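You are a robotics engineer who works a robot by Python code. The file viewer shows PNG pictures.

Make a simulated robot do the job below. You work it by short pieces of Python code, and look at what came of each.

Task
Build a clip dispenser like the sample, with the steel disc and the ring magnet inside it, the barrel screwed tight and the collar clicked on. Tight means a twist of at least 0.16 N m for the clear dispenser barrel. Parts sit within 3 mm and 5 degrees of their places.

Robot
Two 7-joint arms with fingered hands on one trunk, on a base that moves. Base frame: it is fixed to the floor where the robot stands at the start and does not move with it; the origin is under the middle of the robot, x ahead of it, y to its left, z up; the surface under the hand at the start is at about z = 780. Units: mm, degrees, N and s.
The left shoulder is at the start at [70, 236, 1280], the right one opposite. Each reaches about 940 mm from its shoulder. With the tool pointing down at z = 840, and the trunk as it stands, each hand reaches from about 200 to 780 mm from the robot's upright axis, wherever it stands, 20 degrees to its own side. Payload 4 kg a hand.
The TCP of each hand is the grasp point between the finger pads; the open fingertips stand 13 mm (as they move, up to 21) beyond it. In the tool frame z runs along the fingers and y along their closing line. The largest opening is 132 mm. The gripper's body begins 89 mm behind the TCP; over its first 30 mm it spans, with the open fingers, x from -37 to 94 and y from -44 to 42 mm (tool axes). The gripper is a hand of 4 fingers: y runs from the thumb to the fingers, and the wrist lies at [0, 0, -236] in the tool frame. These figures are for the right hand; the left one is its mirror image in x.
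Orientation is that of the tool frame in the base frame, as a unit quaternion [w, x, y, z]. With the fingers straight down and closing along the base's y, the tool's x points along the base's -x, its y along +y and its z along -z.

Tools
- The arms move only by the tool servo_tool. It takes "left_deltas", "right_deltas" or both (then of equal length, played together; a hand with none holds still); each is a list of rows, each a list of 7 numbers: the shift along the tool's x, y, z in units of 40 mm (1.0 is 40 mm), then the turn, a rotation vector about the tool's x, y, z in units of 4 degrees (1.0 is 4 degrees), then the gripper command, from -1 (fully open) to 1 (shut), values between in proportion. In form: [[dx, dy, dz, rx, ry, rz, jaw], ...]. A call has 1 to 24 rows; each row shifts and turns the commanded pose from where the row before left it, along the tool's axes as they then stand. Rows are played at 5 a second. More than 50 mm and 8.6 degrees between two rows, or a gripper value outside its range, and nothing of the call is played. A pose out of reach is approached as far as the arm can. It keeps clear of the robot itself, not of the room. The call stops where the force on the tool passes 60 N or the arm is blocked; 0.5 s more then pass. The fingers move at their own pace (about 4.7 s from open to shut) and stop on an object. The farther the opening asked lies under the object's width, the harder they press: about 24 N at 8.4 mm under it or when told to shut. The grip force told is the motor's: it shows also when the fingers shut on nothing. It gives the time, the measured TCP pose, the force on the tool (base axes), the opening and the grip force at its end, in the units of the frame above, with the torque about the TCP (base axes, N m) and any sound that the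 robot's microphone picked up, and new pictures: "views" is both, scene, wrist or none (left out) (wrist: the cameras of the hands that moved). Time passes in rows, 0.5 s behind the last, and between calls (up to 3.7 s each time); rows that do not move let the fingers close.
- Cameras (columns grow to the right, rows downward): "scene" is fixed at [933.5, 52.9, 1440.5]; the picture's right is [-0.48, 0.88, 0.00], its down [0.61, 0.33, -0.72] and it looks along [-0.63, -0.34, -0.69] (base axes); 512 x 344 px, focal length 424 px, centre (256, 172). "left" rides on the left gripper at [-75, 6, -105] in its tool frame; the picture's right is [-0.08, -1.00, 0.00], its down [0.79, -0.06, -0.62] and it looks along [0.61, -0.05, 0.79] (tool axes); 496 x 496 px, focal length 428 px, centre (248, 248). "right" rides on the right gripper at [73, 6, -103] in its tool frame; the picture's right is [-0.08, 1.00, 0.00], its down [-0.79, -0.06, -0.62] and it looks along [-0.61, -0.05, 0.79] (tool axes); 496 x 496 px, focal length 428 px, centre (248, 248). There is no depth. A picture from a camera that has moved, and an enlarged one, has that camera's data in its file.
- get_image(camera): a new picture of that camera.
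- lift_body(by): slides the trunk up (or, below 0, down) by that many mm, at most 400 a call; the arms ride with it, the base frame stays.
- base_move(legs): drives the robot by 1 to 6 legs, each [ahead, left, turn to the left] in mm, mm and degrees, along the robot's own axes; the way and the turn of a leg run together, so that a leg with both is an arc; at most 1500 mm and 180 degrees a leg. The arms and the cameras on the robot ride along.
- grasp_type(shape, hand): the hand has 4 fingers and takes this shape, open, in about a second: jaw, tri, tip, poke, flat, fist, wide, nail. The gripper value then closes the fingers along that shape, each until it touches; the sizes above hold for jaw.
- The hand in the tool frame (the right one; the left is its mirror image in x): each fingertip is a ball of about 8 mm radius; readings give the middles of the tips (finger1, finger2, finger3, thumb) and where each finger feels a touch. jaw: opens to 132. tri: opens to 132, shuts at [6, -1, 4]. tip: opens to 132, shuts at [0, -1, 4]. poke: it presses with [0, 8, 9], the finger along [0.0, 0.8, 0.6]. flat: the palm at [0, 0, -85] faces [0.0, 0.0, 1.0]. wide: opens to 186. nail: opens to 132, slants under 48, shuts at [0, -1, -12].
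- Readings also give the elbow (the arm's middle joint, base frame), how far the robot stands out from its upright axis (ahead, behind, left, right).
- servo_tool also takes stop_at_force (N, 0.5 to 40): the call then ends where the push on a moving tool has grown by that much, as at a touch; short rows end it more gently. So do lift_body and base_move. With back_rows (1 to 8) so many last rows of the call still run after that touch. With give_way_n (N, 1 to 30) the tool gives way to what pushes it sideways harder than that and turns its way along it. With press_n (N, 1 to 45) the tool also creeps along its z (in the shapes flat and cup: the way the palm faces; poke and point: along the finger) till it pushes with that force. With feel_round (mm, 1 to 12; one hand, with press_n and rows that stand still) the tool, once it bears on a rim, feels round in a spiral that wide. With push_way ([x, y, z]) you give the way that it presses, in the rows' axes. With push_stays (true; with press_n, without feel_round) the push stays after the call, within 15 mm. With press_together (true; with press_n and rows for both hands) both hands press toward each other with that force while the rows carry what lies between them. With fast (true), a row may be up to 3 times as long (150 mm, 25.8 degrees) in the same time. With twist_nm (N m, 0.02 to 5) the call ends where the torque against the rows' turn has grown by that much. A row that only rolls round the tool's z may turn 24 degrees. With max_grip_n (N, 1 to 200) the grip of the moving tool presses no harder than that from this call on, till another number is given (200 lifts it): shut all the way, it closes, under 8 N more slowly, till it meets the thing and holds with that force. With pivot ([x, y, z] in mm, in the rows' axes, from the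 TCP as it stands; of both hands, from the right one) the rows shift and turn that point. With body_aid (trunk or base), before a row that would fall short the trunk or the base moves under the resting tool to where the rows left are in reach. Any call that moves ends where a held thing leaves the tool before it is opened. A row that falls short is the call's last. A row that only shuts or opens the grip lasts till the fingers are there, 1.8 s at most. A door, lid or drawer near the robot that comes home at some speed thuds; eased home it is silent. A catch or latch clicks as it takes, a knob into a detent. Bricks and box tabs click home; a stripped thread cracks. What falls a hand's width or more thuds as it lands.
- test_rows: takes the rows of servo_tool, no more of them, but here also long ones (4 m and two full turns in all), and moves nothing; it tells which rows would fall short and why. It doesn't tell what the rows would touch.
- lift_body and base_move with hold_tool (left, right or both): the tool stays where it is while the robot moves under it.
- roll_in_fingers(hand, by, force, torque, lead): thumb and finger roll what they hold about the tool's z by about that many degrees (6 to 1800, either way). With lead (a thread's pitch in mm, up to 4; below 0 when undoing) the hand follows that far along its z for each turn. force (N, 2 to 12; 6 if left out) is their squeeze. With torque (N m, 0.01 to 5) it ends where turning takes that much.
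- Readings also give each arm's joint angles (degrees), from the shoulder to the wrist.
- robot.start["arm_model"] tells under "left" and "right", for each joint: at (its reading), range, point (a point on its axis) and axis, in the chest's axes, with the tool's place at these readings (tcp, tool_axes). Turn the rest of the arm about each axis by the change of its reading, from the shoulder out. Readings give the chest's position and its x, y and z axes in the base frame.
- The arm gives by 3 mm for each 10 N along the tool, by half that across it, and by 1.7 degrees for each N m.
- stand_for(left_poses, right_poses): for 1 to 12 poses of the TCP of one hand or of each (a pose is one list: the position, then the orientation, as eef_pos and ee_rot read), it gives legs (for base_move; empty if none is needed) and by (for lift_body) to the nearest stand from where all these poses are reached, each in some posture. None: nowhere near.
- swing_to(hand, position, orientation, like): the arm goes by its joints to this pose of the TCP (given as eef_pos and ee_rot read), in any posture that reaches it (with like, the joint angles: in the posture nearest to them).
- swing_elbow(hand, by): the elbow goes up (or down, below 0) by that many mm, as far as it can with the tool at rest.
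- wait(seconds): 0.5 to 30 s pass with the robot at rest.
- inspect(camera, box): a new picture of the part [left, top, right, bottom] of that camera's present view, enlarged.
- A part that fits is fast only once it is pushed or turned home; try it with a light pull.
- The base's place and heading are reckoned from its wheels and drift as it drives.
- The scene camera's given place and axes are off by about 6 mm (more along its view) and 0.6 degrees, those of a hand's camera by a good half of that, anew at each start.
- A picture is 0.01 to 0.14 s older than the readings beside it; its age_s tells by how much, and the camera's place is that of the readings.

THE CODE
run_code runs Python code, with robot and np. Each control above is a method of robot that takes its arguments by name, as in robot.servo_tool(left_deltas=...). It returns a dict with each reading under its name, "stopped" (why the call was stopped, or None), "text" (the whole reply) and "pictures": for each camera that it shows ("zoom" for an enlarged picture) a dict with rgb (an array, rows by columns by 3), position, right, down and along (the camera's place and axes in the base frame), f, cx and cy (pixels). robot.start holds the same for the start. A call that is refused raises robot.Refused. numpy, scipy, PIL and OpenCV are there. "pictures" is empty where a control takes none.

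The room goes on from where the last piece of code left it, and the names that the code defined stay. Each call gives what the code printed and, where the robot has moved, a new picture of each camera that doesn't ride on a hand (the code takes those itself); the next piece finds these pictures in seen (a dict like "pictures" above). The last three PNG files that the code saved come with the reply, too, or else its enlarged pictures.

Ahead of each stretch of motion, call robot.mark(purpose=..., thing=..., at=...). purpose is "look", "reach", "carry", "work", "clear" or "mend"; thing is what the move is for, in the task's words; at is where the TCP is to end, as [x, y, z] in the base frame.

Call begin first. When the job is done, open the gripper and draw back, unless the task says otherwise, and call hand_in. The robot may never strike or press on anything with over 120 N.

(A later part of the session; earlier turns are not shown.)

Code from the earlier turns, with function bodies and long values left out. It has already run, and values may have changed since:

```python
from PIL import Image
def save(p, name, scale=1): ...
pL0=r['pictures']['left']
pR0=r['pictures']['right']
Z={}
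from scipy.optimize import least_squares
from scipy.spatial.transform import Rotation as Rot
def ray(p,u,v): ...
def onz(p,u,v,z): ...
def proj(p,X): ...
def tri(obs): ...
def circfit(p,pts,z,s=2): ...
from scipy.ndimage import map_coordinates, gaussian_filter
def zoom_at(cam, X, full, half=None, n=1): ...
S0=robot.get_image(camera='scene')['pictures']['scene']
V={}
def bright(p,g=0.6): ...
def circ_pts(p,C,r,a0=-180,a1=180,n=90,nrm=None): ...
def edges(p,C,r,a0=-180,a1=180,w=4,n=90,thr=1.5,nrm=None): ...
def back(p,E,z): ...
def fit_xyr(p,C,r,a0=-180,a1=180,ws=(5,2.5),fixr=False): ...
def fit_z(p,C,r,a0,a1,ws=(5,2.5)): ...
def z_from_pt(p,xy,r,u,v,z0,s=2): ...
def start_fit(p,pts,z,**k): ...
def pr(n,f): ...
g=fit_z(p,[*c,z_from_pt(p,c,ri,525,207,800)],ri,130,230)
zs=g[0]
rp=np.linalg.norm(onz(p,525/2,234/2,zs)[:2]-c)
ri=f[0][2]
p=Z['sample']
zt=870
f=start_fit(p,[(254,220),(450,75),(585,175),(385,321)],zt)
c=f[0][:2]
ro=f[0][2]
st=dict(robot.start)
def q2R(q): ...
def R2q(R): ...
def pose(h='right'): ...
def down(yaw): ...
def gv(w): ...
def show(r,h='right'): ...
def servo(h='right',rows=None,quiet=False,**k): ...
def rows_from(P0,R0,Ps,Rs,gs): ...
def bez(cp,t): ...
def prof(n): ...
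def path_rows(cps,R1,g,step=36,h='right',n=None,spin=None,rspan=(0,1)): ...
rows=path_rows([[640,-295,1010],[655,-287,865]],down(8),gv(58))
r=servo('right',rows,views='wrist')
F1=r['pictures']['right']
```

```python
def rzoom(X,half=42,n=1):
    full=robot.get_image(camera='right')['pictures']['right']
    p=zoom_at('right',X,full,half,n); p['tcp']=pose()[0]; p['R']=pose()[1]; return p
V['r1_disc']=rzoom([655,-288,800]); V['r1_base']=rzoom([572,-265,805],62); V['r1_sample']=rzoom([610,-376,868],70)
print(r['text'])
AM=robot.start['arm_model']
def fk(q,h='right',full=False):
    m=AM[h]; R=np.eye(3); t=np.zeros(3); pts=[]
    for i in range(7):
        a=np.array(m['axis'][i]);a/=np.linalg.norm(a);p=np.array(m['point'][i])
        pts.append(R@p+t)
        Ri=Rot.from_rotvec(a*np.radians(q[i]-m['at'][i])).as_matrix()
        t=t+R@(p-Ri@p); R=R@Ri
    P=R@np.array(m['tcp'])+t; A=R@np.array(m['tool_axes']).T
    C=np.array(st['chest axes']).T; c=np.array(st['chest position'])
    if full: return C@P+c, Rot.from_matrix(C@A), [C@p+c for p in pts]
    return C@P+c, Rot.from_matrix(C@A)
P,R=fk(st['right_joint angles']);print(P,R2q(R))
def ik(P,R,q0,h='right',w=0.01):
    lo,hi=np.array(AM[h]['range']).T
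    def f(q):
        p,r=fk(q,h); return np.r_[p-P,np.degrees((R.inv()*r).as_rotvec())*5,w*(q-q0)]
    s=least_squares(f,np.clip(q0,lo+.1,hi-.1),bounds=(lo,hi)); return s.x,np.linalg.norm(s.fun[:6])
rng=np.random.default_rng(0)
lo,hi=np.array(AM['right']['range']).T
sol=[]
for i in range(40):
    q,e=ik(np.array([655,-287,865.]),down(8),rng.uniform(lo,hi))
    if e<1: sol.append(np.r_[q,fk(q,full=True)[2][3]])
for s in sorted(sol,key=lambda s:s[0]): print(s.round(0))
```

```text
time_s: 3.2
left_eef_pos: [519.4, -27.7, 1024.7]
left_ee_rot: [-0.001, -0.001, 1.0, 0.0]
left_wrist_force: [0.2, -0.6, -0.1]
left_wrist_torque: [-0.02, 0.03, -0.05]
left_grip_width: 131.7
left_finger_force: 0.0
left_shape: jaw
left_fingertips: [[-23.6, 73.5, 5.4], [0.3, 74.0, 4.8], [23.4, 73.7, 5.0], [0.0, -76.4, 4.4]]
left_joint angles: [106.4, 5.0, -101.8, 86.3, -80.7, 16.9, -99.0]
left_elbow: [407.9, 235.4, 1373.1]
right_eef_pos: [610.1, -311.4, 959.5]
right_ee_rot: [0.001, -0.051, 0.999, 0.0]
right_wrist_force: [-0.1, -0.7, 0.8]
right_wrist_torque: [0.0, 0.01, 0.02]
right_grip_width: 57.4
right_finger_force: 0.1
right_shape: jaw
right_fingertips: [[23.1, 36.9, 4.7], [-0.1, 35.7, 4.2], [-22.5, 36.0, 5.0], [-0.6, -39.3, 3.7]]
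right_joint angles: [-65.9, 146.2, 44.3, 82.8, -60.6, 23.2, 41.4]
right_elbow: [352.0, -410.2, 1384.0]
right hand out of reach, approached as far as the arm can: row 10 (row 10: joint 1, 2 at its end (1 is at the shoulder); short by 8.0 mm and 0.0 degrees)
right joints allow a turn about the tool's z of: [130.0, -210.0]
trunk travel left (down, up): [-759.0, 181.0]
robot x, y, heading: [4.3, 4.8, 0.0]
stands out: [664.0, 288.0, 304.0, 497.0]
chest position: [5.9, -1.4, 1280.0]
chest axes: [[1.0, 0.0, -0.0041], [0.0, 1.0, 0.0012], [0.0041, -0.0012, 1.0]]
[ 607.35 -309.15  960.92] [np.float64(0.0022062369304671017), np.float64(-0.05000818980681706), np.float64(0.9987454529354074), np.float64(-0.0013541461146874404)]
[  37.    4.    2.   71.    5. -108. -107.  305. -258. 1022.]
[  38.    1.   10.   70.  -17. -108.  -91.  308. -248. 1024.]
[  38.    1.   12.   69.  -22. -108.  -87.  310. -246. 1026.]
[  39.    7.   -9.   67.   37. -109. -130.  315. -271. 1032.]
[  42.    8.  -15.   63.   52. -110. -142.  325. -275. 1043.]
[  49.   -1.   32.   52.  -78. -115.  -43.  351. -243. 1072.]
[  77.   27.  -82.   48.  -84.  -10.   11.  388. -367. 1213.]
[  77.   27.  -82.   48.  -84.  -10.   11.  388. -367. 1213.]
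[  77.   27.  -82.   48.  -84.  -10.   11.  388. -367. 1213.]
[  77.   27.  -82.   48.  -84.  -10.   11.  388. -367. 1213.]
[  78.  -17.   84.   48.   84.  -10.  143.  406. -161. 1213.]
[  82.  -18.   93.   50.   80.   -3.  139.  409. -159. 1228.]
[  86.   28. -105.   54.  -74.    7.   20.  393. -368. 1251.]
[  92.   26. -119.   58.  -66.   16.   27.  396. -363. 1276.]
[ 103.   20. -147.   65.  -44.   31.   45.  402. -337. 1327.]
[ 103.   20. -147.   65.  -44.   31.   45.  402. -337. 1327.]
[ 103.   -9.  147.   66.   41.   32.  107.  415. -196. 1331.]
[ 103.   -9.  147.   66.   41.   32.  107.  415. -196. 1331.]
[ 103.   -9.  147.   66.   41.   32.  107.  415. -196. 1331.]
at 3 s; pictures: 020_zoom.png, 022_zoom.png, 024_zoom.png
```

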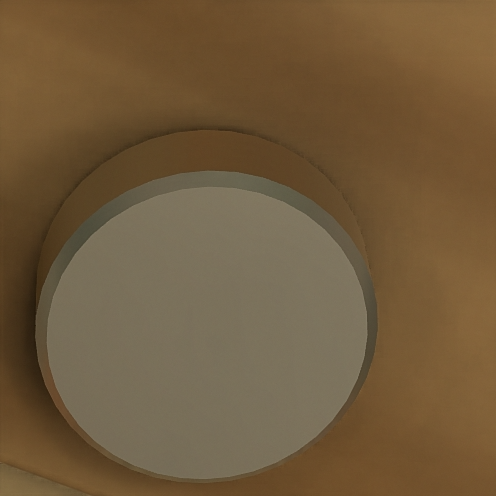

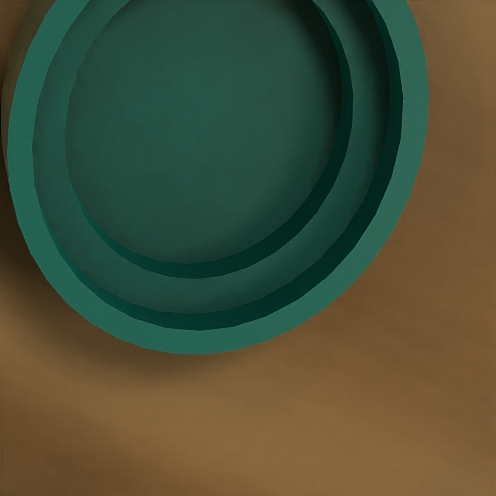

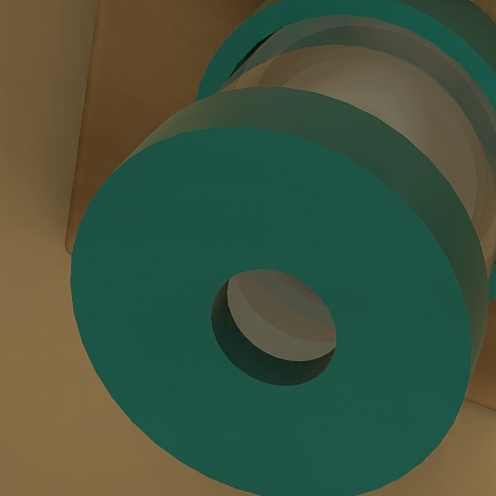

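```python
qn=np.array([95,26,-120,62,-66,16,27.])
for n,P in dict(disc=[655,-290,803],base=[572,-265,820],base2=[572,-265,900],barrel=[572,-118,835],ring=[518,-340,803],collar=[675,-197,803],up=[650,-290,940]).items():
    q,e=ik(np.array(P,float),down(8),qn); print(n,q.round(0),round(e,2),fk(q,full=True)[2][3].round(0))
q0=np.array(st['right_joint angles']); q1=q
for t in np.linspace(0,1,11):
    P,R,pts=fk(q0+(q1-q0)*t,full=True); print(round(t,1),P.round(0),R.apply([0,0,1]),pts[3].round(0))
p=V['r1_disc']
for z in (800,803,806): pr('disc',start_fit(p,[(47,335),(210,187),(367,330),(208,478)],z) if 0 else fit_xyr(p,[*circfit(p,[(47,335),(210,187),(367,330),(208,478)],z,1)[0][:2],z],circfit(p,[(47,335),(210,187),(367,330),(208,478)],z,1)[0][2],ws=(2,1.5)))
def sfit(p,pts,z,s=1,**k):
    x,_=circfit(p,pts,z,s); return fit_xyr(p,[x[0],x[1],z],x[2],**k)
for z in (866,870,874):
    pr('sample r1',sfit(V['r1_sample'],[(71,275),(225,127),(472,350),(150,445)],z))
    pr('sample r0',sfit(Z['rs'],[(238,780),(510,578),(723,725),(455,927)],z,2))
```

```text
disc [  86.   23. -123.   51.  -60.   18.   26.] 0.0 [ 400. -345. 1239.]
base [  90.   35. -119.   82.  -61.    4.   39.] 0.0 [ 371. -414. 1267.]
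base2 [  99.   38. -117.   88.  -69.    8.   42.] 0.0 [ 361. -428. 1311.]
barrel [  89.   19. -114.   79.  -66.    4.   53.] 0.0 [ 410. -320. 1262.]
ring [  91.   48. -123.   91.  -58.    0.   35.] 0.0 [ 322. -477. 1268.]
collar [  84.    9. -124.   40.  -61.   22.   30.] 0.0 [ 415. -264. 1226.]
up [ 101.   29. -119.   65.  -72.   19.   28.] 0.0 [ 386. -380. 1323.]
0.0 [ 607. -309.  961.] [ 0. -0. -1.] [ 356. -409. 1383.]
0.1 [ 594. -499. 1036.] [ 0.1  -0.12 -0.99] [ 283. -472. 1425.]
0.2 [ 520. -636. 1063.] [ 0.13 -0.14 -0.98] [ 202. -523. 1427.]
0.3 [ 436. -701. 1025.] [ 0.14 -0.06 -0.99] [ 136. -560. 1390.]
0.4 [ 387. -693.  944.] [ 0.15  0.09 -0.98] [ 101. -579. 1326.]
0.5 [ 387. -624.  860.] [ 0.14  0.27 -0.95] [ 105. -581. 1256.]
0.6 [ 425. -522.  804.] [ 0.09  0.42 -0.9 ] [ 148. -566. 1201.]
0.7 [ 478. -416.  789.] [-0.    0.49 -0.87] [ 216. -535. 1176.]
0.8 [ 532. -332.  808.] [-0.08  0.44 -0.89] [ 290. -491. 1191.]
0.9 [ 588. -289.  857.] [-0.1   0.27 -0.96] [ 352. -439. 1244.]
1.0 [ 650. -290.  940.] [-0. -0. -1.] [ 386. -380. 1323.]
disc [ 666.42 -291.73   18.15] 0.014 90
disc [ 664.92 -291.96   17.94] 0.014 90
disc [ 663.42 -292.19   17.73] 0.014 90
sample r1 [ 621.71 -374.99   26.64] 0.022 80
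sample r0 [ 618.52 -377.71   26.54] 0.058 87
sample r1 [ 619.95 -373.7    26.1 ] 0.021 80
sample r0 [ 614.63 -378.76   26.19] 0.058 87
sample r1 [ 618.19 -372.41   25.55] 0.021 80
sample r0 [ 610.74 -379.82   25.85] 0.057 87
at 3 s; pictures: none, as the robot has not moved
```

```python
print(tri([(S0,56,252),(pR0,474/2,603/2)]))
# line of the card's side edge
def plane(p,a,b):
    o,d1=ray(p,*a);_,d2=ray(p,*b);n=np.cross(d1,d2);return o,n/np.linalg.norm(n)
o1,n1=plane(S0,(56,252),(0,163));
o,d=ray(pR0,420/2,992/2); print(o+d*((o1-o)@n1)/(d@n1))
print('lower edge',onz(pR0,474/2,603/2,785),onz(pR0,92/2,527/2,785))
print('table edge',onz(S0,125,90,780),onz(S0,420,343,780))
# flipped-branch reach if the trunk is lowered / base shifted
qf=np.array([-40,130,30,95,-65,20,40.])
for off in ([0,0,-150],[0,0,-250],[0,100,-150],[80,150,-150],[0,0,-350]):
  print(off)
  for n,P in dict(disc=[663,-292,803],base=[580,-265,820],barrel=[580,-118,835],ring=[525,-340,803],collar=[685,-197,803]).items():
    q,e=ik(np.array(P,float)-off,down(8),qf); print('  ',n,q.round(0),round(e,1))
```

```text
(array([ 703.62, -500.71,  785.21]), [3.76, 3.76])
[ 701.18 -521.8  1020.26]
lower edge [ 707.23 -503.82  785.  ] [ 625.62 -725.14  785.  ]
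table edge [ 215.26 -755.5   780.  ] [550.54 140.58 780.  ]
[0, 0, -150]
   disc [-66. 147.  43.  80. -54.  24.  40.] 38.3
   base [-63. 147.  46.  92. -60.  21.  48.] 0.0
   barrel [-66. 147.  60. 103. -61.  14.  61.] 59.1
   ring [-56. 136.  35. 103. -56.  17.  44.] 0.0
   collar [-66. 147.  49.  87. -52.  18.  48.] 82.4
[0, 0, -250]
   disc [-66. 147.  60.  71. -77.  24.  29.] 24.3
   base [-54. 147.  49.  91. -70.  29.  44.] 0.0
   barrel [-66. 147.  76.  98. -79.  18.  57.] 48.4
   ring [-44. 137.  36. 103. -64.  27.  42.] 0.0
   collar [-66. 147.  64.  81. -70.  20.  41.] 66.7
[0, 100, -150]
   disc [-66. 147.  33.  69. -51.  32.  30.] 20.2
   base [-58. 141.  34.  88. -56.  25.  37.] 0.0
   barrel [-66. 147.  55.  94. -66.  18.  51.] 9.7
   ring [-53. 129.  27.  95. -56.  20.  29.] 0.0
   collar [-66. 147.  42.  78. -53.  24.  39.] 50.8
[80, 150, -150]
   disc [-60. 138.  29.  80. -54.  28.  27.] 0.0
   base [-48. 127.  28. 103. -59.  18.  34.] 0.0
   barrel [-53. 140.  40. 112. -58.  17.  57.] 0.0
   ring [-38. 115.  18. 105. -63.  13.  22.] 0.0
   collar [-63. 146.  36.  82. -54.  27.  38.] 0.0
[0, 0, -350]
   disc [-58. 147.  62.  70. -84.  27.  25.] 37.3
   base [-48. 147.  56.  85. -84.  34.  36.] 6.6
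   barrel [-57. 147.  78.  96. -84.  26.  55.] 59.8
   ring [-34. 140.  37.  99. -73.  37.  37.] 0.0
   collar [-65. 147.  76.  76. -84.  19.  36.] 72.3
at 3 s; pictures: none, as the robot has not moved
```

```python
from scipy.optimize import minimize
def margin(P,R,q0,h='right'):
    lo,hi=np.array(AM[h]['range']).T
    def eq(x):
        p,r=fk(x[:7],h); return np.r_[(p-P)/10,np.degrees((R.inv()*r).as_rotvec())]
    s=minimize(lambda x:-x[7],np.r_[q0,0],constraints=[dict(type='eq',fun=eq),dict(type='ineq',fun=lambda x:np.r_[x[:6]-lo[:6]-x[7],hi[:6]-x[:6]-x[7]])],method='SLSQP',options=dict(maxiter=60))
    return s.x[7],s.x[:7]
T=dict(disc=[663,-292,803],base=[580,-265,820],baseup=[580,-265,910],barrel=[580,-118,835],ring=[525,-340,803],collar=[685,-197,803])
for (dx,dy,th,dz) in ([0,0,20,-100],[0,0,20,-160],[0,0,25,-100],[0,0,25,-160],[0,0,30,-100],[0,0,30,-160],[60,160,10,-130],[80,210,0,-130],[60,160,15,-100]):
    Rz=Rot.from_euler('z',-th,degrees=True)
    print((dx,dy,th,dz),{n:round(margin(Rz.apply(np.array(P)-[dx,dy,dz]),Rz*down(8),qf)[0],1) for n,P in T.items()})
```

```text
(0, 0, 20, -100) {'disc': np.float64(11.5), 'base': np.float64(22.0), 'baseup': np.float64(23.2), 'barrel': np.float64(8.9), 'ring': np.float64(30.6), 'collar': np.float64(4.0)}
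(0, 0, 20, -160) {'disc': np.float64(17.6), 'base': np.float64(24.8), 'baseup': np.float64(19.7), 'barrel': np.float64(12.9), 'ring': np.float64(27.4), 'collar': np.float64(8.7)}
(0, 0, 25, -100) {'disc': np.float64(18.1), 'base': np.float64(30.7), 'baseup': np.float64(25.2), 'barrel': np.float64(14.8), 'ring': np.float64(1.0), 'collar': np.float64(9.5)}
(0, 0, 25, -160) {'disc': np.float64(25.6), 'base': np.float64(27.1), 'baseup': np.float64(21.1), 'barrel': np.float64(19.4), 'ring': np.float64(-8.2), 'collar': np.float64(15.0)}
(0, 0, 30, -100) {'disc': np.float64(27.3), 'base': np.float64(1.7), 'baseup': np.float64(-14.0), 'barrel': np.float64(21.5), 'ring': np.float64(-2.4), 'collar': np.float64(15.6)}
(0, 0, 30, -160) {'disc': np.float64(29.1), 'base': np.float64(-8.9), 'baseup': np.float64(21.3), 'barrel': np.float64(23.0), 'ring': np.float64(-10.2), 'collar': np.float64(22.3)}
(60, 160, 10, -130) {'disc': np.float64(15.7), 'base': np.float64(28.5), 'baseup': np.float64(22.8), 'barrel': np.float64(19.6), 'ring': np.float64(-1.1), 'collar': np.float64(10.3)}
(80, 210, 0, -130) {'disc': np.float64(6.3), 'base': np.float64(19.6), 'baseup': np.float64(19.8), 'barrel': np.float64(13.0), 'ring': np.float64(28.9), 'collar': np.float64(2.7)}
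(60, 160, 15, -100) {'disc': np.float64(18.8), 'base': np.float64(32.5), 'baseup': np.float64(26.1), 'barrel': np.float64(24.2), 'ring': np.float64(-0.0), 'collar': np.float64(13.2)}
at 3 s; pictures: none, as the robot has not moved
```

```python
robot.mark(purpose='reach',thing='steel disc',at=[663,-292,805])
r=robot.base_move(legs=[[0,0,25]],hold_tool='right'); st.update(r); show(r); print(r['robot x, y, heading'],r['chest position'],r['left_eef_pos'])
def test(rows,h='right'):
    t=robot.test_rows(**{h+'_deltas':[[float(x) for x in r] for r in rows]})['text']; return t
rows=path_rows([[663,-292,950]],down(8),gv(58)); print(len(rows),test(rows))
```

```text
time_s 7.3
  right_eef_pos [612.9, -304.9, 958.7]
  right_ee_rot [0.003, -0.055, 0.998, 0.004]
  right_wrist_force [0.0, 0.5, 0.2]
  right_wrist_torque [0.02, 0.0, 0.0]
  right_grip_width 57.3
  right_finger_force 0.0
  right_fingertips [[23.1, 36.9, 4.7], [-0.1, 35.7, 4.2], [-22.5, 36.0, 5.0], [-0.6, -39.3, 3.7]]
  right_joint angles [-37.5, 100.8, 28.2, 100.5, -78.2, 6.7, 36.3]
  stopped: None
[-2.4, -2.0, 25.4] [4.8, -0.1, 1279.0] [482.0, 196.3, 1024.6]
2 every row is in reach
right fingertips at the last pose, as now bent (base frame): [[635.0, -259.0, 946.0], [658.0, -256.0, 946.0], [681.0, -253.0, 945.0], [668.0, -331.0, 947.0]]
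at 7 s; pictures: scene
```

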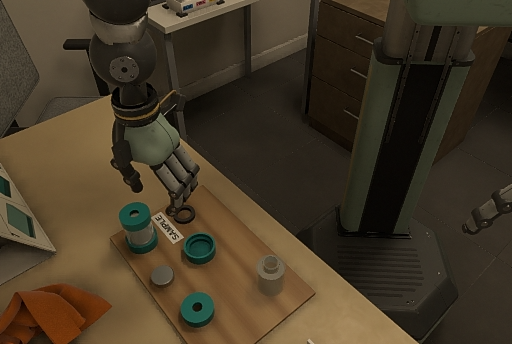

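```python
V['r2_disc']=rzoom([664,-290,802]); V['r2_base']=rzoom([582,-265,807],70); V['r2_sample']=rzoom([621,-374,868],75)
def auto(p,C,r,a0=-180,a1=180,rng=6,ws=(3,1.5),fixr=False,stepmm=None):
    # coarse search of the centre by edge strength, then the fine fit
    if '_g' not in p: p['_g']=gaussian_filter(255*(np.asarray(p['rgb'],float)/255)**0.7,(0.8,0.8,0))
    im=gaussian_filter(p['_g'],(1.5,1.5,0)); gy,gx=np.gradient(im,axis=(0,1))
    mm=np.linalg.norm(np.array(C)-p['position'])/p['f']; s=stepmm or max(2*mm,.15)
    best=(-1,)
    for rr in (r-.4,r-.2,r,r+.2,r+.4) if not fixr else (r,):
        P=circ_pts(p,C,rr,a0,a1,60); uv=proj(p,P); t=proj(p,circ_pts(p,C,rr,a0+.1,a1+.1,60))-uv; t/=np.linalg.norm(t,axis=1)[:,None]
        D=np.array([[dx,dy,0] for dx in np.arange(-rng,rng+1e-6,s) for dy in np.arange(-rng,rng+1e-6,s)])
        U=proj(p,(P[None]+D[:,None]).reshape(-1,3)).astype(int); H,W=im.shape[:2]
        ok=(U[:,0]>=0)&(U[:,0]<W)&(U[:,1]>=0)&(U[:,1]<H); U=np.clip(U,0,[W-1,H-1]); tt=np.tile(t,(len(D),1))
        g=np.linalg.norm(-gx[U[:,1],U[:,0]]*tt[:,1:2]+gy[U[:,1],U[:,0]]*tt[:,0:1],axis=1)*ok
        sc=np.sqrt(g).reshape(len(D),-1).mean(1); i=sc.argmax()
        if sc[i]>best[0]: best=(sc[i],np.array(C)+D[i],rr)
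    return fit_xyr(p,best[1],best[2],a0,a1,ws=ws,fixr=fixr)
f=auto(V['r2_disc'],[665,-290,800],18.15,rng=9);pr('disc',f)
pr('sample',auto(V['r2_sample'],[621,-374,866],26.6,rng=9))
pr('base',auto(V['r2_base'],[582,-265,807],28.6,rng=9))
dxy=f[0][:2]
assert np.linalg.norm(dxy-[665,-290])<10
rows=path_rows([[*dxy,955]],down(8),gv(58),step=20); t=test(rows); print(t); assert 'every row' in t
r=servo('right',rows,quiet=True)
r=robot.lift_body(by=-110); st.update(r); show(r)
F=robot.get_image(camera='right')['pictures']['right']; save(F,'a.png',2)
V['r3_disc']=rzoom([*dxy,797],62); save(V['r3_disc'],'b.png',1)
```

```text
disc [ 666.32 -291.55   18.08] 0.013 90
sample [ 622.08 -374.62   26.54] 0.028 90
base [ 587.99 -267.43   28.31] 0.024 59
every row is in reach
right fingertips at the last pose, as now bent (base frame): [[639.0, -259.0, 951.0], [661.0, -256.0, 950.0], [684.0, -253.0, 950.0], [672.0, -330.0, 952.0]]
  time_s 11.0
  right_eef_pos [665.7, -291.9, 846.1]
  right_ee_rot [-0.002, -0.071, 0.997, 0.001]
  right_wrist_force [-0.6, -0.1, 0.3]
  right_wrist_torque [0.03, -0.04, 0.02]
  right_grip_width 57.3
  right_finger_force 0.0
  right_fingertips [[23.1, 36.9, 4.7], [-0.1, 35.7, 4.2], [-22.5, 36.0, 5.0], [-0.6, -39.3, 3.7]]
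  right_joint angles [-46.7, 114.1, 26.7, 89.6, -67.5, 16.4, 34.9]
  stopped: None
at 11 s; pictures: scene, a.png, b.png
```

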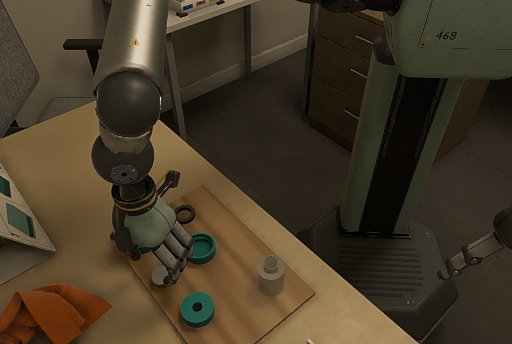

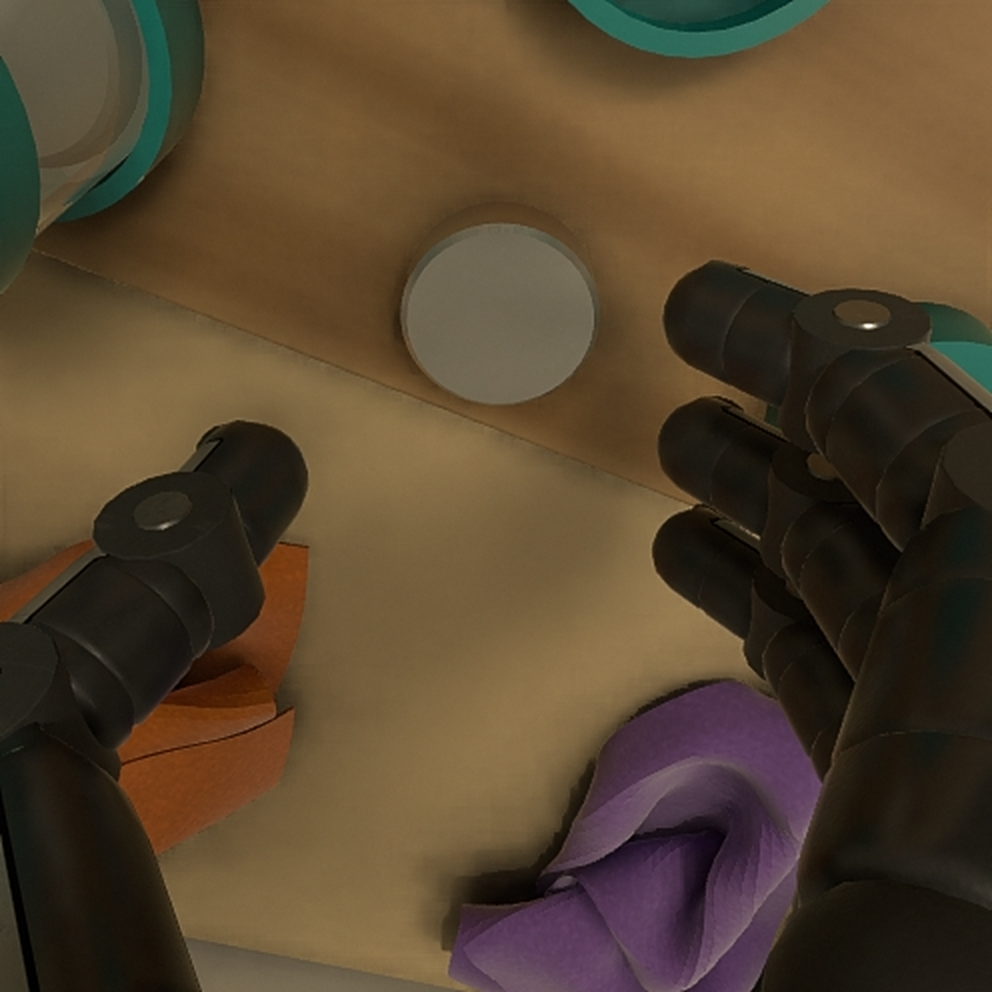

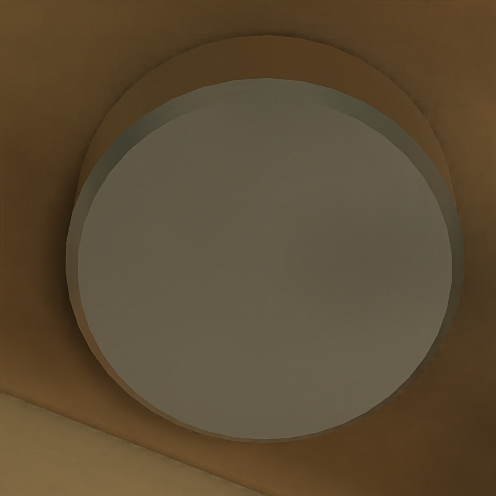

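```python
from PIL import ImageDraw
for z in (796,798,800,802):
    print(z); pr(' r2',auto(V['r2_disc'],[666.3+(800-z)*.5,-291.5,z],18.08+(800-z)*.07,rng=1)); pr(' r3',sfit(V['r3_disc'],[(78,265),(265,98),(452,265),(265,439)],z,ws=(3,1.5)))
P,R=pose()
tips=np.array(st['right_fingertips'])
TP=[]
ims=[]
for i,t in enumerate(tips):
    X=P+R.apply(t); p=rzoom(X,50,n=3); TP.append(p)
    im=Image.fromarray((255*(p['rgb']/255)**.55).astype(np.uint8)); d=ImageDraw.Draw(im)
    v=X-p['position']; D=np.linalg.norm(v); v/=D; a=np.cross(v,[0,0,1]);a/=np.linalg.norm(a);b=np.cross(v,a)
    th=np.linspace(0,2*np.pi,60); uv=proj(p,X+8*(np.outer(np.cos(th),a)+np.outer(np.sin(th),b)))
    for u in uv: d.point(tuple(u),fill=(255,0,0)); d.ellipse([u[0]-1,u[1]-1,u[0]+1,u[1]+1],fill=(255,0,0))
    ims.append(np.array(im))
Image.fromarray(np.vstack([np.hstack(ims[:2]),np.hstack(ims[2:])])).save('a.png')
print(R.inv().apply(p['position']-P),R.inv().apply(p['right']),R.inv().apply(p['down']),R.inv().apply(p['along']))
```

```text
796
 r2 [ 668.26 -291.29   18.36] 0.013 90
 r3 [ 670.17 -289.57   18.37] 0.019 84
798
 r2 [ 667.29 -291.42   18.22] 0.013 90
 r3 [ 669.17 -289.64   18.13] 0.019 84
800
 r2 [ 666.32 -291.55   18.08] 0.013 90
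 r3 [ 668.18 -289.72   17.9 ] 0.018 84
802
 r2 [ 665.34 -291.67   17.94] 0.013 90
 r3 [ 667.18 -289.79   17.66] 0.018 84
[  72.35    7.1  -103.51] [-0.08  1.    0.  ] [-0.78 -0.06 -0.62] [-0.62 -0.05  0.79]
at 11 s; pictures: a.png
```

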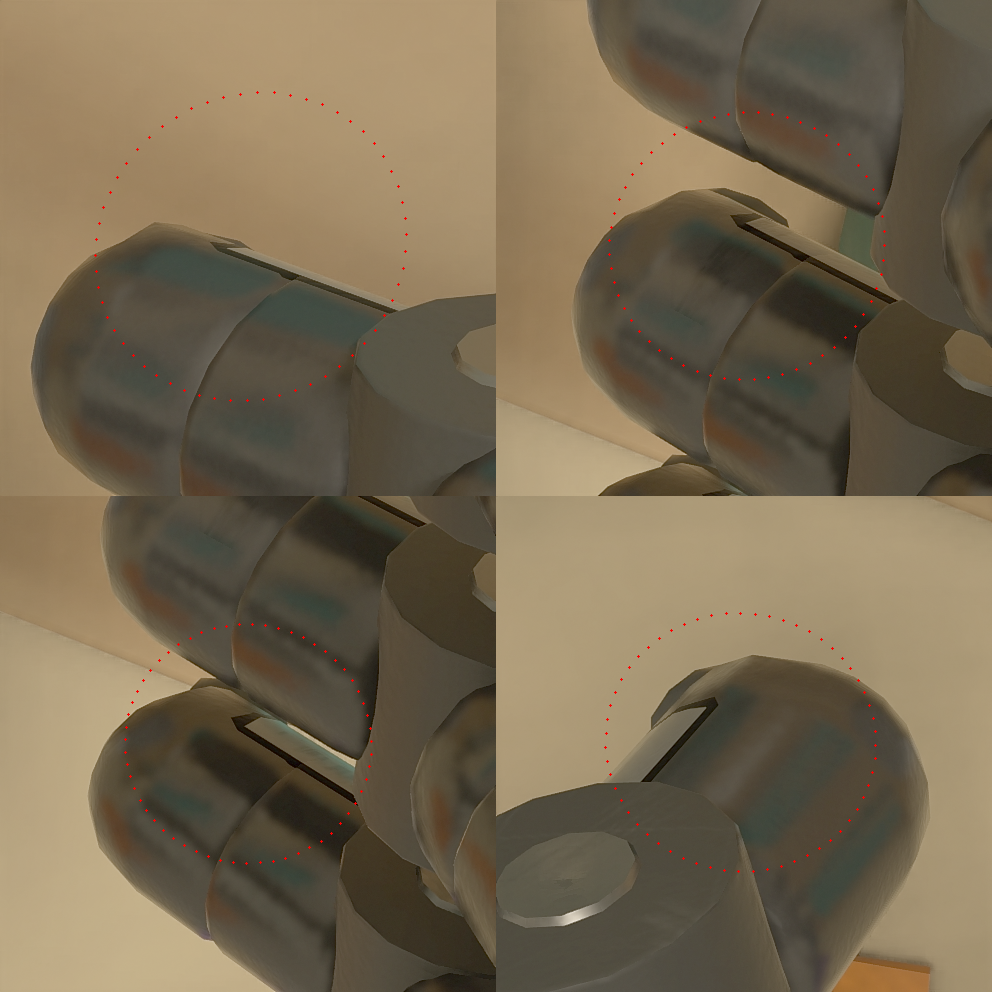

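```python
pR0['tcp']=np.array(robot.start['right_eef_pos']); pR0['R']=q2R(robot.start['right_ee_rot'])
def radial_edges(p,c,r,a0,a1,w,n=25):
    im=gaussian_filter(np.asarray(p['rgb'],float),(.7,.7,0)).sum(2); out=[]
    for a in np.radians(np.linspace(a0,a1,n)):
        d=np.array([np.cos(a),np.sin(a)]); s=np.arange(r-w,r+w,.1); L=np.array(c)+s[:,None]*d
        v=map_coordinates(im,[L[:,1]-.5,L[:,0]-.5],order=1,mode='nearest'); g=gaussian_filter(np.gradient(v),5); out.append(L[g.argmax()])
    return np.array(out)
t0=np.array(robot.start['right_fingertips'])
TO=[(TP[0],tips[0],radial_edges(TP[0],(178,370),146,125,235,14)),
    (TP[1],tips[1],radial_edges(TP[1],(205,318),129,125,235,14)),
    (TP[2],tips[2],radial_edges(TP[2],(205,304),116,125,235,14)),
    (TP[3],tips[3],radial_edges(TP[3],(302,297),130,-80,25,14)),
    (pR0,t0[3],radial_edges(pR0,(23,244),25,-85,5,4)),
    (pR0,t0[0],radial_edges(pR0,(489,150),29,170,260,4)),
    (pR0,t0[1],radial_edges(pR0,(469,217),25,175,250,4)),
    (pR0,t0[2],radial_edges(pR0,(454,271),23,175,250,4))]
def corr(p,x):
    q=dict(p); R=p['R']; dR=R*Rot.from_rotvec(np.radians(x[3:6]))*R.inv()
    q['position']=np.array(p['position'])+R.apply(x[:3])
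    for k in ('right','down','along'): q[k]=dR.apply(p[k])
    return q
def tipres(x):
    res=[]
    for i,(p,t,E) in enumerate(TO):
        q=corr(p,x); X=p['tcp']+p['R'].apply(t+x[7+3*i:10+3*i])
        res+=[(np.linalg.norm(np.cross(X-o,d))-x[6])/.3 for o,d in (ray(q,*e) for e in E)]
    return np.r_[res,x[:3]/6,x[3:6]/.3,x[7:]/.35]
s=least_squares(tipres,np.r_[np.zeros(6),8,np.zeros(24)],loss='soft_l1');print(s.x[:7],s.cost);print(s.x[7:].reshape(-1,3))
print(np.sqrt(np.diag(np.linalg.inv(s.jac.T@s.jac)))[:7])
CX=s.x[:6].copy()
im=Image.fromarray(pR0['rgb']).resize((992,992),Image.LANCZOS);d=ImageDraw.Draw(im)
for p,t,E in TO[4:]:
    for u in E*2: d.ellipse([u[0]-1,u[1]-1,u[0]+1,u[1]+1],fill=(255,0,0))
im.save('a.png')
ims=[]
for i,(p,t,E) in enumerate(TO[:4]):
    q=corr(p,CX);X=p['tcp']+p['R'].apply(t)
    im=Image.fromarray((255*(p['rgb']/255)**.55).astype(np.uint8)); d=ImageDraw.Draw(im)
    v=X-q['position']; D=np.linalg.norm(v); v/=D; a=np.cross(v,[0,0,1]);a/=np.linalg.norm(a);b=np.cross(v,a)
    for u in proj(q,X+s.x[6]*(np.outer(np.cos(th),a)+np.outer(np.sin(th),b))): d.ellipse([u[0]-1,u[1]-1,u[0]+1,u[1]+1],fill=(255,0,0))
    for u in E: d.ellipse([u[0]-1,u[1]-1,u[0]+1,u[1]+1],fill=(0,0,255))
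    ims.append(np.array(im))
Image.fromarray(np.vstack([np.hstack(ims[:2]),np.hstack(ims[2:])])).save('b.png')
```

```text
[ 9.96  0.61 -9.24 -0.1   0.11  0.02  8.45] 40.7753388157107
[[-1.04 -0.27 -0.12]
 [-0.82  0.83 -0.39]
 [-2.03  0.46 -1.12]
 [-0.11 -0.13 -0.2 ]
 [ 2.27  0.08  0.41]
 [ 1.18 -0.    0.19]
 [ 0.7  -0.05  0.31]
 [ 0.09 -0.56  0.3 ]]
[0.84 0.84 0.72 0.27 0.32 0.23 0.16]
at 11 s; pictures: a.png, b.png
```

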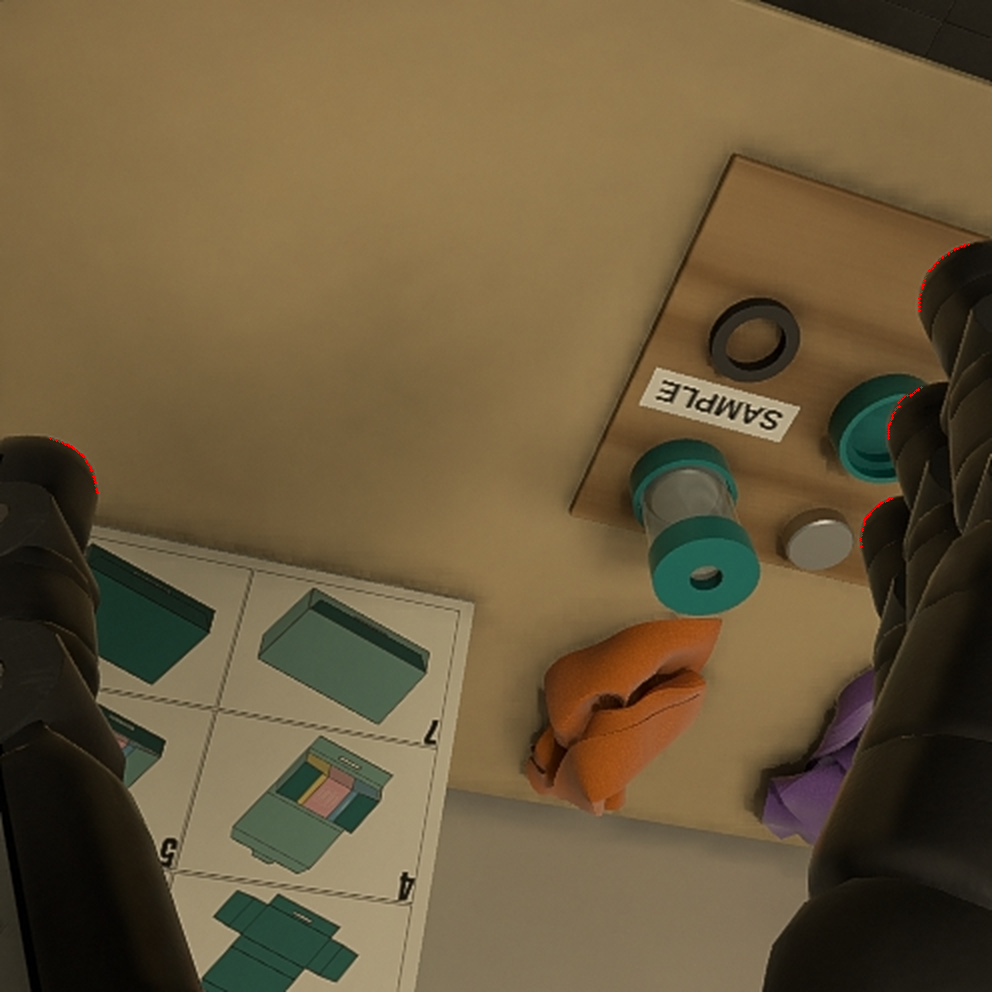

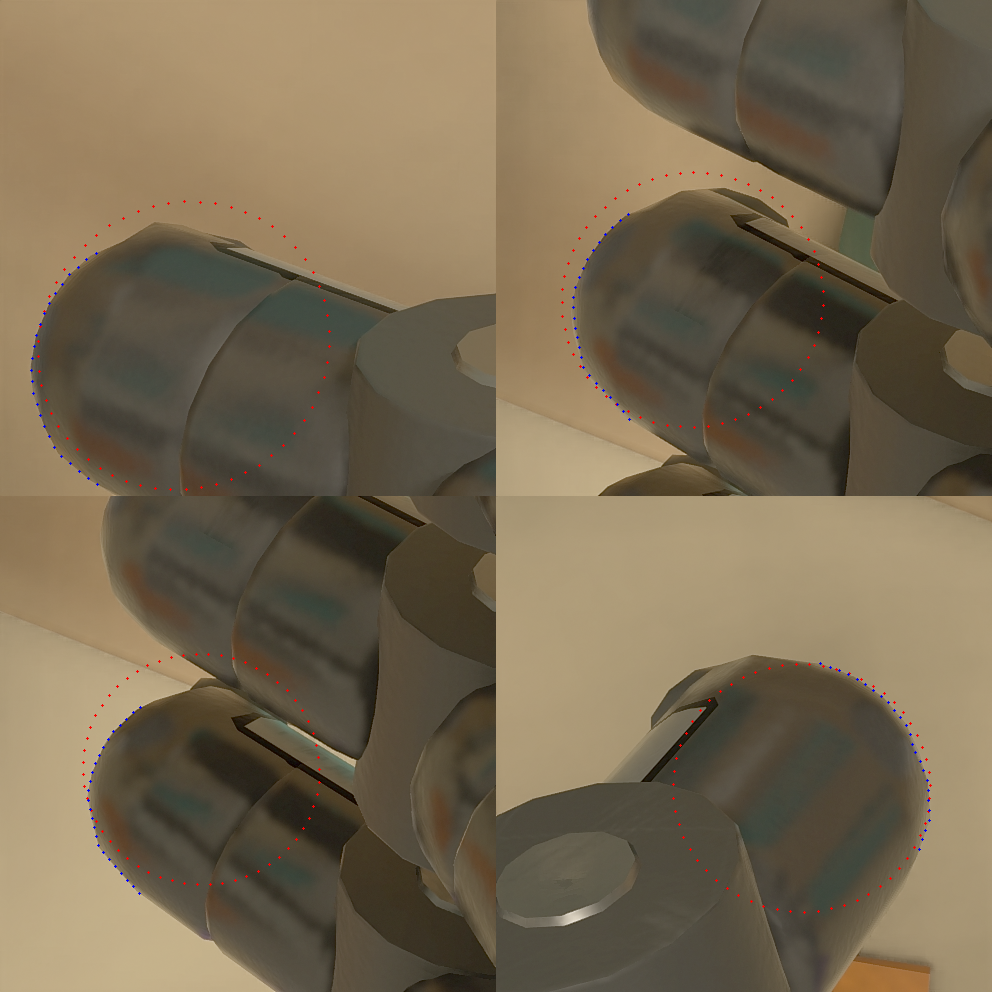

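```python
np.set_printoptions(precision=3)
for n,p in [('0',pR0),('1',V['r1_disc']),('1b',V['r1_sample']),('2',V['r2_disc']),('2b',V['r2_sample']),('3',V['r3_disc']),('3b',TP[3])]:
    R=p['R'];print(n,p['position'],R.inv().apply(p['position']-p['tcp']),R.inv().apply(p['right']),R.inv().apply(p['down']),R.inv().apply(p['along']))
print(F1['position'])
def line_edge(p,a,b,w=4,n=60):
    im=gaussian_filter(np.asarray(p['rgb'],float),(.7,.7,0)); a=np.array(a,float);b=np.array(b,float);t=(b-a)/np.linalg.norm(b-a);N=np.array([-t[1],t[0]]);out=[]
    for u in np.linspace(0,1,n):
        s=np.arange(-w,w,.05);L=a+(b-a)*u+s[:,None]*N
        v=np.stack([np.mean([map_coordinates(im[...,c],[L[:,1]-.5+k*t[1],L[:,0]-.5+k*t[0]],order=1,mode='nearest') for k in (-2,-1,0,1,2)],0) for c in range(3)],1)
        g=gaussian_filter(np.linalg.norm(np.gradient(v,axis=0),axis=1),12);out.append(L[g.argmax()])
    return np.array(out)
def k_from(E,p):
    x=(E-[p['cx'],p['cy']])/p['f']
    def res(k):
        y=x*(1+k[0]*(x**2).sum(1))[:,None]; y=y-np.median(y,0); y=y-y.mean(0); n=np.linalg.svd(y)[2][1]; return y@n*p['f']
    s=least_squares(res,[0.],loss='soft_l1',f_scale=.2); return s.x, np.std(s.fun), np.std(s.fun)/np.linalg.norm(s.jac)
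print(k_from(line_edge(F1,(150,394),(270,419)),F1))
print(k_from(np.vstack([line_edge(F1,(150,394),(265,418)),line_edge(F1,(66,375),(90,380),n=15)]),F1))
print(k_from(line_edge(pR0,(372,2),(494,42)),pR0))
print(k_from(line_edge(pR0,(370,78),(488,117),3),pR0))
print(k_from(line_edge(pL0,(85,2),(492,194)),pL0))
print(k_from(line_edge(S0,(128,93),(416,340)),S0))
```

```text
0 [ 316.3 -459.7 1176.7] [  73.4    6.6 -100.5] [-0.078  0.997 -0.002] [-0.786 -0.062 -0.616] [-0.614 -0.047  0.788]
1 [ 535.6 -311.8 1061.7] [  73.949    7.178 -102.349] [-0.08   0.997  0.001] [-0.785 -0.062 -0.617] [-0.615 -0.05   0.787]
1b [ 535.6 -311.8 1061.7] [  73.949    7.178 -102.349] [-0.08   0.997  0.001] [-0.785 -0.062 -0.617] [-0.615 -0.05   0.787]
2 [ 539.4 -308.2 1060.7] [  72.76     5.58  -102.431] [-0.077  0.997  0.002] [-0.787 -0.059 -0.614] [-0.612 -0.049  0.789]
2b [ 539.4 -308.2 1060.7] [  72.76     5.58  -102.431] [-0.077  0.997  0.002] [-0.787 -0.059 -0.614] [-0.612 -0.049  0.789]
3 [ 593.5 -295.3  949.9] [  72.352    7.102 -103.506] [-0.078  0.997  0.002] [-0.784 -0.06  -0.618] [-0.616 -0.05   0.786]
3b [ 593.5 -295.3  949.9] [  72.352    7.102 -103.506] [-0.078  0.997  0.002] [-0.784 -0.06  -0.618] [-0.616 -0.05   0.786]
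[ 535.6 -311.8 1061.7]
(array([0.016]), np.float64(0.045502215431201296), np.float64(0.00593264946656112))
(array([0.018]), np.float64(0.4080407234227658), np.float64(0.018216600447469308))
(array([0.023]), np.float64(0.7048274582515107), np.float64(0.07806278817496622))
(array([-0.243]), np.float64(0.8212903198430408), np.float64(0.13359418348157995))
(array([-0.002]), np.float64(0.08375969166839997), np.float64(0.0009089754344145896))
(array([0.013]), np.float64(0.04979761544021461), np.float64(0.0046527258505413005))
at 11 s; pictures: none, as the robot has not moved
```

```python
cm=np.array([73.1,6.0,-102.6])
rt=np.array([-0.078,0.997,0.]);rt/=np.linalg.norm(rt)
al=np.array([-0.6137,-0.048,0.7881]);al-=rt*(al@rt);al/=np.linalg.norm(al);dn=np.cross(al,rt)
Mc=np.array([rt,dn,al]).T
def cam2tcp(p):
    R=Rot.from_matrix(np.array([p['right'],p['down'],p['along']]).T@Mc.T); return np.array(p['position'])-R.apply(cm),R
for p in [pR0,Z['rs'],Z['rb'],F1]+TP+[v for k,v in V.items() if k[0]=='r']: p['tcp'],p['R']=cam2tcp(p)
def rzoom(X,half=42,n=1):
    full=robot.get_image(camera='right')['pictures']['right']; full['tcp'],full['R']=cam2tcp(full)
    p=zoom_at('right',X,corr(full,CX),half,n); p['tcp'],p['R']=cam2tcp(p); return p
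s=least_squares(tipres,np.r_[np.zeros(6),8,np.zeros(24)],loss='soft_l1');print(s.x[:7],s.cost);print(s.x[7:].reshape(-1,3))
print(np.sqrt(np.diag(np.linalg.inv(s.jac.T@s.jac)))[:7])
CX=s.x[:6].copy()
for z in (801,803,805):
    print(z)
    for k in ('r1_disc','r2_disc','r3_disc'): pr(k,auto(corr(V[k],CX),[660,-291,z],18.36-(z-803)*.1,rng=4))
```

```text
[ 8.584  1.172 -8.207  0.071  0.221 -0.428  8.282] 23.842300808213917
[[ 0.05  -0.917  0.107]
 [ 0.432  0.405  0.186]
 [-0.408  0.227 -0.353]
 [ 0.605  0.658  0.328]
 [-0.086 -0.115 -0.147]
 [ 0.147 -0.023  0.084]
 [-0.122 -0.036 -0.059]
 [-0.69  -0.439 -0.136]]
[0.827 1.    0.76  0.279 0.389 0.246 0.157]
801
r1_disc [ 659.892 -290.353   18.593] 0.024 90
r2_disc [ 659.764 -290.436   18.529] 0.029 90
r3_disc [ 662.343 -289.207   18.709] 0.023 83
803
r1_disc [ 658.903 -290.51    18.454] 0.025 90
r2_disc [ 658.801 -290.567   18.39 ] 0.026 90
r3_disc [ 661.357 -289.286   18.47 ] 0.023 83
805
r1_disc [ 657.914 -290.668   18.315] 0.023 90
r2_disc [ 657.838 -290.699   18.252] 0.027 90
r3_disc [ 660.37  -289.364   18.232] 0.023 83
at 11 s; pictures: none, as the robot has not moved
```

```python
V['r0_sample']=Z['rs'];V['r0_ring']=Z['rb']
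F3=robot.get_image(camera='right')['pictures']['right'];F3['tcp'],F3['R']=cam2tcp(F3)
OBS=[]
def add(name,p,f): OBS.append((name,p,f[1])); pr(name,f)
add('disc',V['s_disc'],sfit(V['s_disc'],[(376,345),(520,218),(630,305),(485,436)],803,2,ws=(2,1.5)))
add('disc',V['r1_disc'],auto(V['r1_disc'],[666.4,-291.7,800],18.15,rng=.5))
add('disc',V['r2_disc'],auto(V['r2_disc'],[666.3,-291.5,800],18.08,rng=.5))
add('disc',V['r3_disc'],auto(V['r3_disc'],[668.18,-289.72,800],17.9,rng=.3))
add('sample',V['s_sample'],sfit(V['s_sample'],[(254,220),(450,75),(585,175),(385,321)],870,2))
add('sample',Z['rs'],sfit(Z['rs'],[(238,780),(510,578),(723,725),(455,927)],866,2))
add('sample',V['r1_sample'],auto(V['r1_sample'],[621.7,-375,866],26.64,rng=.5))
add('sample',V['r2_sample'],auto(V['r2_sample'],[622.1,-374.6,866],26.54,rng=.5))
add('base',V['s_base'],sfit(V['s_base'],[(340,325),(520,177),(672,300),(495,446)],812,2))
add('base',V['r1_base'],auto(V['r1_base'],[588,-267.4,807],24.9,rng=1.5))
add('base',V['r2_base'],auto(V['r2_base'],[588,-267.4,807],24.9,rng=1.5))
add('ring',V['s_ring'],auto(V['s_ring'],[518.4,-335.15,797],21.85,rng=.5))
add('ring',Z['rb'],sfit(Z['rb'],[(84,305),(275,135),(422,260),(225,431)],795,2))
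def corr(p,x=None):
    q=dict(p)
    if 'R' in p:
        x=CX if x is None else x; R=p['R']
    else:
        x=SX if x is None else x; R=Rot.identity()
    dR=R*Rot.from_rotvec(np.radians(x[3:6]))*R.inv()
    q['position']=np.array(p['position'])+R.apply(x[:3])
    for k in ('right','down','along'): q[k]=dR.apply(p[k])
    if len(x)>6: q['f']=p['f']*(1+x[6]/100)
    return q
def bundle(OBS,C0,sf=0.001,sp=0.05,sr=0.01,usetips=True):
    names=list(C0); keys=sorted({tuple(p['position']) for _,p,_ in OBS if 'R' in p})
    nC=4*len(names); nV=6*len(keys)
    def res(x,det=False):
        h=x[:7];sc=x[7:14];C=x[14:14+nC].reshape(-1,4);vn=x[14+nC:14+nC+nV].reshape(-1,6);tp=x[14+nC+nV:]
        out=[]
        for n,p,E in OBS:
            q=corr(p,h+np.r_[vn[keys.index(tuple(p['position']))],0]) if 'R' in p else corr(p,sc)
            c=C[names.index(n)]; mm=np.linalg.norm(c[:3]-q['position'])/q['f']
            e=(np.linalg.norm(back(q,E,c[2])-c[:2],axis=1)-c[3]); out.append(e/np.hypot(.3*mm,.03))
            if det: print('  ',n,np.round(p['position']),round(e.std(),3),round(e.mean(),3))
        if usetips:
          for i,(p,t,E) in enumerate(TO):
            q=corr(p,h); X=p['tcp']+p['R'].apply(t+tp[1+3*i:4+3*i])
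            D=np.array(q['along'])+((E[:,0]-q['cx'])/q['f'])[:,None]*q['right']+((E[:,1]-q['cy'])/q['f'])[:,None]*q['down'];D/=np.linalg.norm(D,axis=1)[:,None]
            out.append((np.linalg.norm(np.cross(X-q['position'],D),axis=1)-tp[0])/.5)
        out+=[h[:3]/6,h[3:6]/.4,[h[6]/sf],sc[:3]/8,sc[3:6]/.6,[sc[6]/sf],(vn[:,:3]/sp).ravel(),(vn[:,3:]/sr).ravel(),[(tp[0]-8.2)/.5],tp[1:]/.45]
        return np.concatenate(out)
    x0=np.r_[np.zeros(14),np.array([C0[n] for n in names]).ravel(),np.zeros(nV),8.2,np.zeros(3*len(TO))]
    s=least_squares(res,x0,x_scale='jac'); sd=np.sqrt(np.diag(np.linalg.pinv(s.jac.T@s.jac)))
    print('cost',round(s.cost,1),'\nhand',s.x[:7],'+-',sd[:7],'\nscene',s.x[7:14],'tipr',s.x[14+nC+nV])
    C=dict(zip(names,s.x[14:14+nC].reshape(-1,4))); print(C)
    return s.x[:7],s.x[7:14],C,dict(zip(keys,s.x[14+nC:14+nC+nV].reshape(-1,6)))
C0=dict(disc=[660,-290,803,18.4],sample=[612,-374,870,26.7],base=[579,-266,809,25.2],ring=[522,-340,798,21.8])
for k in (dict(),dict(sf=3),dict(sp=.7,sr=.1),dict(sp=.7,sr=.1,sf=3),dict(sp=.7,sr=.1,usetips=False)):
    print(k); o=bundle(OBS,C0,**k); print(np.array(list(o[3].values())))
```

```text
disc [ 654.672 -283.218   18.336] 0.032 88
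disc [ 666.422 -291.734   18.149] 0.013 90
disc [ 666.318 -291.546   18.083] 0.013 90
disc [ 668.178 -289.716   17.896] 0.016 84
sample [ 608.244 -367.431   26.77 ] 0.046 87
sample [ 618.52  -377.705   26.536] 0.058 87
sample [ 621.713 -374.991   26.642] 0.021 81
sample [ 622.084 -374.619   26.542] 0.027 90
base [ 577.168 -256.874   25.147] 0.033 90
base [ 587.897 -267.316   24.951] 0.027 66
base [ 588.    -267.42    24.878] 0.027 61
ring [ 518.403 -335.161   21.848] 0.042 88
ring [ 528.917 -345.905   21.598] 0.03 87
{}
cost 552.8 
hand [ 9.78   1.648 -6.753  0.01  -0.439 -0.185  0.   ] +- [0.381 0.195 0.566 0.02  0.017 0.024 0.001] 
scene [ 5.169  1.464  5.202 -0.214 -0.186  0.404  0.   ] tipr 8.390784023550692
{'disc': array([ 661.534, -289.521,  802.139,   18.544]), 'sample': array([ 615.271, -374.319,  870.441,   27.03 ]), 'base': array([ 581.423, -264.891,  807.997,   25.535]), 'ring': array([ 525.116, -342.186,  797.137,   22.005])}
[[ 0.019 -0.098  0.004  0.032  0.011  0.019]
 [-0.493  0.216  0.238 -0.011  0.009 -0.096]
 [ 0.074  0.302 -0.307 -0.07  -0.067  0.053]
 [ 0.404 -0.403  0.069  0.047  0.047  0.023]]
{'sf': 3}
cost 536.4 
hand [10.258  1.495 -7.267 -0.019 -0.468 -0.251  0.406] +- [0.394 0.198 0.577 0.021 0.017 0.027 0.082] 
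scene [ 7.001  4.155  8.416 -0.281 -0.244  0.522  0.879] tipr 8.38002658576303
{'disc': array([ 661.376, -289.516,  802.667,   18.49 ]), 'sample': array([ 615.239, -374.196,  870.693,   26.978]), 'base': array([ 581.416, -265.044,  808.527,   25.469]), 'ring': array([ 525.277, -342.239,  797.628,   21.946])}
[[ 0.003 -0.082 -0.031  0.026 -0.002  0.017]
 [-0.46   0.198  0.256 -0.008  0.017 -0.095]
 [ 0.109  0.283 -0.279 -0.065 -0.057  0.056]
 [ 0.352 -0.382  0.057  0.045  0.042  0.022]]
{'sp': 0.7, 'sr': 0.1}
cost 148.5 
hand [ 9.44   1.615 -7.328  0.169 -0.239 -0.283  0.   ] +- [0.398 0.314 0.579 0.055 0.056 0.129 0.001] 
scene [ 3.249  0.213  3.905 -0.196 -0.153  0.503  0.   ] tipr 8.404477178086678
{'disc': array([ 660.569, -290.123,  802.636,   18.477]), 'sample': array([ 614.8  , -374.553,  871.07 ,   26.95 ]), 'base': array([ 580.699, -265.626,  808.653,   25.454]), 'ring': array([ 524.597, -342.881,  797.697,   21.962])}
[[-0.477  0.079 -0.862  0.078 -0.042 -0.037]
 [-0.7    0.181  0.584 -0.05   0.051 -0.067]
 [ 0.083  0.421  0.003 -0.085 -0.058  0.108]
 [ 1.147 -0.582  0.31   0.037  0.016  0.018]]
{'sp': 0.7, 'sr': 0.1, 'sf': 3}
cost 147.9 
hand [ 9.516  1.603 -7.426  0.168 -0.239 -0.292  0.09 ] +- [0.41  0.314 0.6   0.055 0.057 0.13  0.128] 
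scene [ 3.779  0.902  4.79  -0.214 -0.17   0.529  0.245] tipr 8.405847869518995
{'disc': array([ 660.519, -290.15 ,  802.762,   18.461]), 'sample': array([ 614.786, -374.528,  871.139,   26.935]), 'base': array([ 580.696, -265.686,  808.784,   25.434]), 'ring': array([ 524.641, -342.898,  797.829,   21.945])}
[[-0.465  0.107 -0.842  0.074 -0.054 -0.039]
 [-0.694  0.173  0.589 -0.047  0.053 -0.068]
 [ 0.088  0.414  0.011 -0.082 -0.055  0.107]
 [ 1.132 -0.6    0.284  0.037  0.024  0.019]]
{'sp': 0.7, 'sr': 0.1, 'usetips': False}
cost 133.8 
hand [ 7.522  4.215 -0.993  0.159 -0.244 -0.227  0.   ] +- [4.607 4.528 4.815 0.056 0.056 0.183 0.001] 
scene [ 5.038  2.481 -2.554 -0.197 -0.155  0.457  0.   ] tipr 8.2
{'disc': array([ 662.22 , -287.5  ,  796.432,   18.469]), 'sample': array([ 616.398, -371.858,  864.837,   26.939]), 'base': array([ 582.403, -262.947,  802.447,   25.443]), 'ring': array([ 526.257, -340.131,  791.485,   21.953])}
[[-0.258  0.335 -0.838  0.08  -0.033 -0.06 ]
 [-0.711  0.145  0.568 -0.041  0.056 -0.076]
 [ 0.046  0.316  0.006 -0.076 -0.054  0.1  ]
 [ 1.026 -0.739  0.251  0.046  0.016  0.022]]
at 11 s; pictures: none, as the robot has not moved
```

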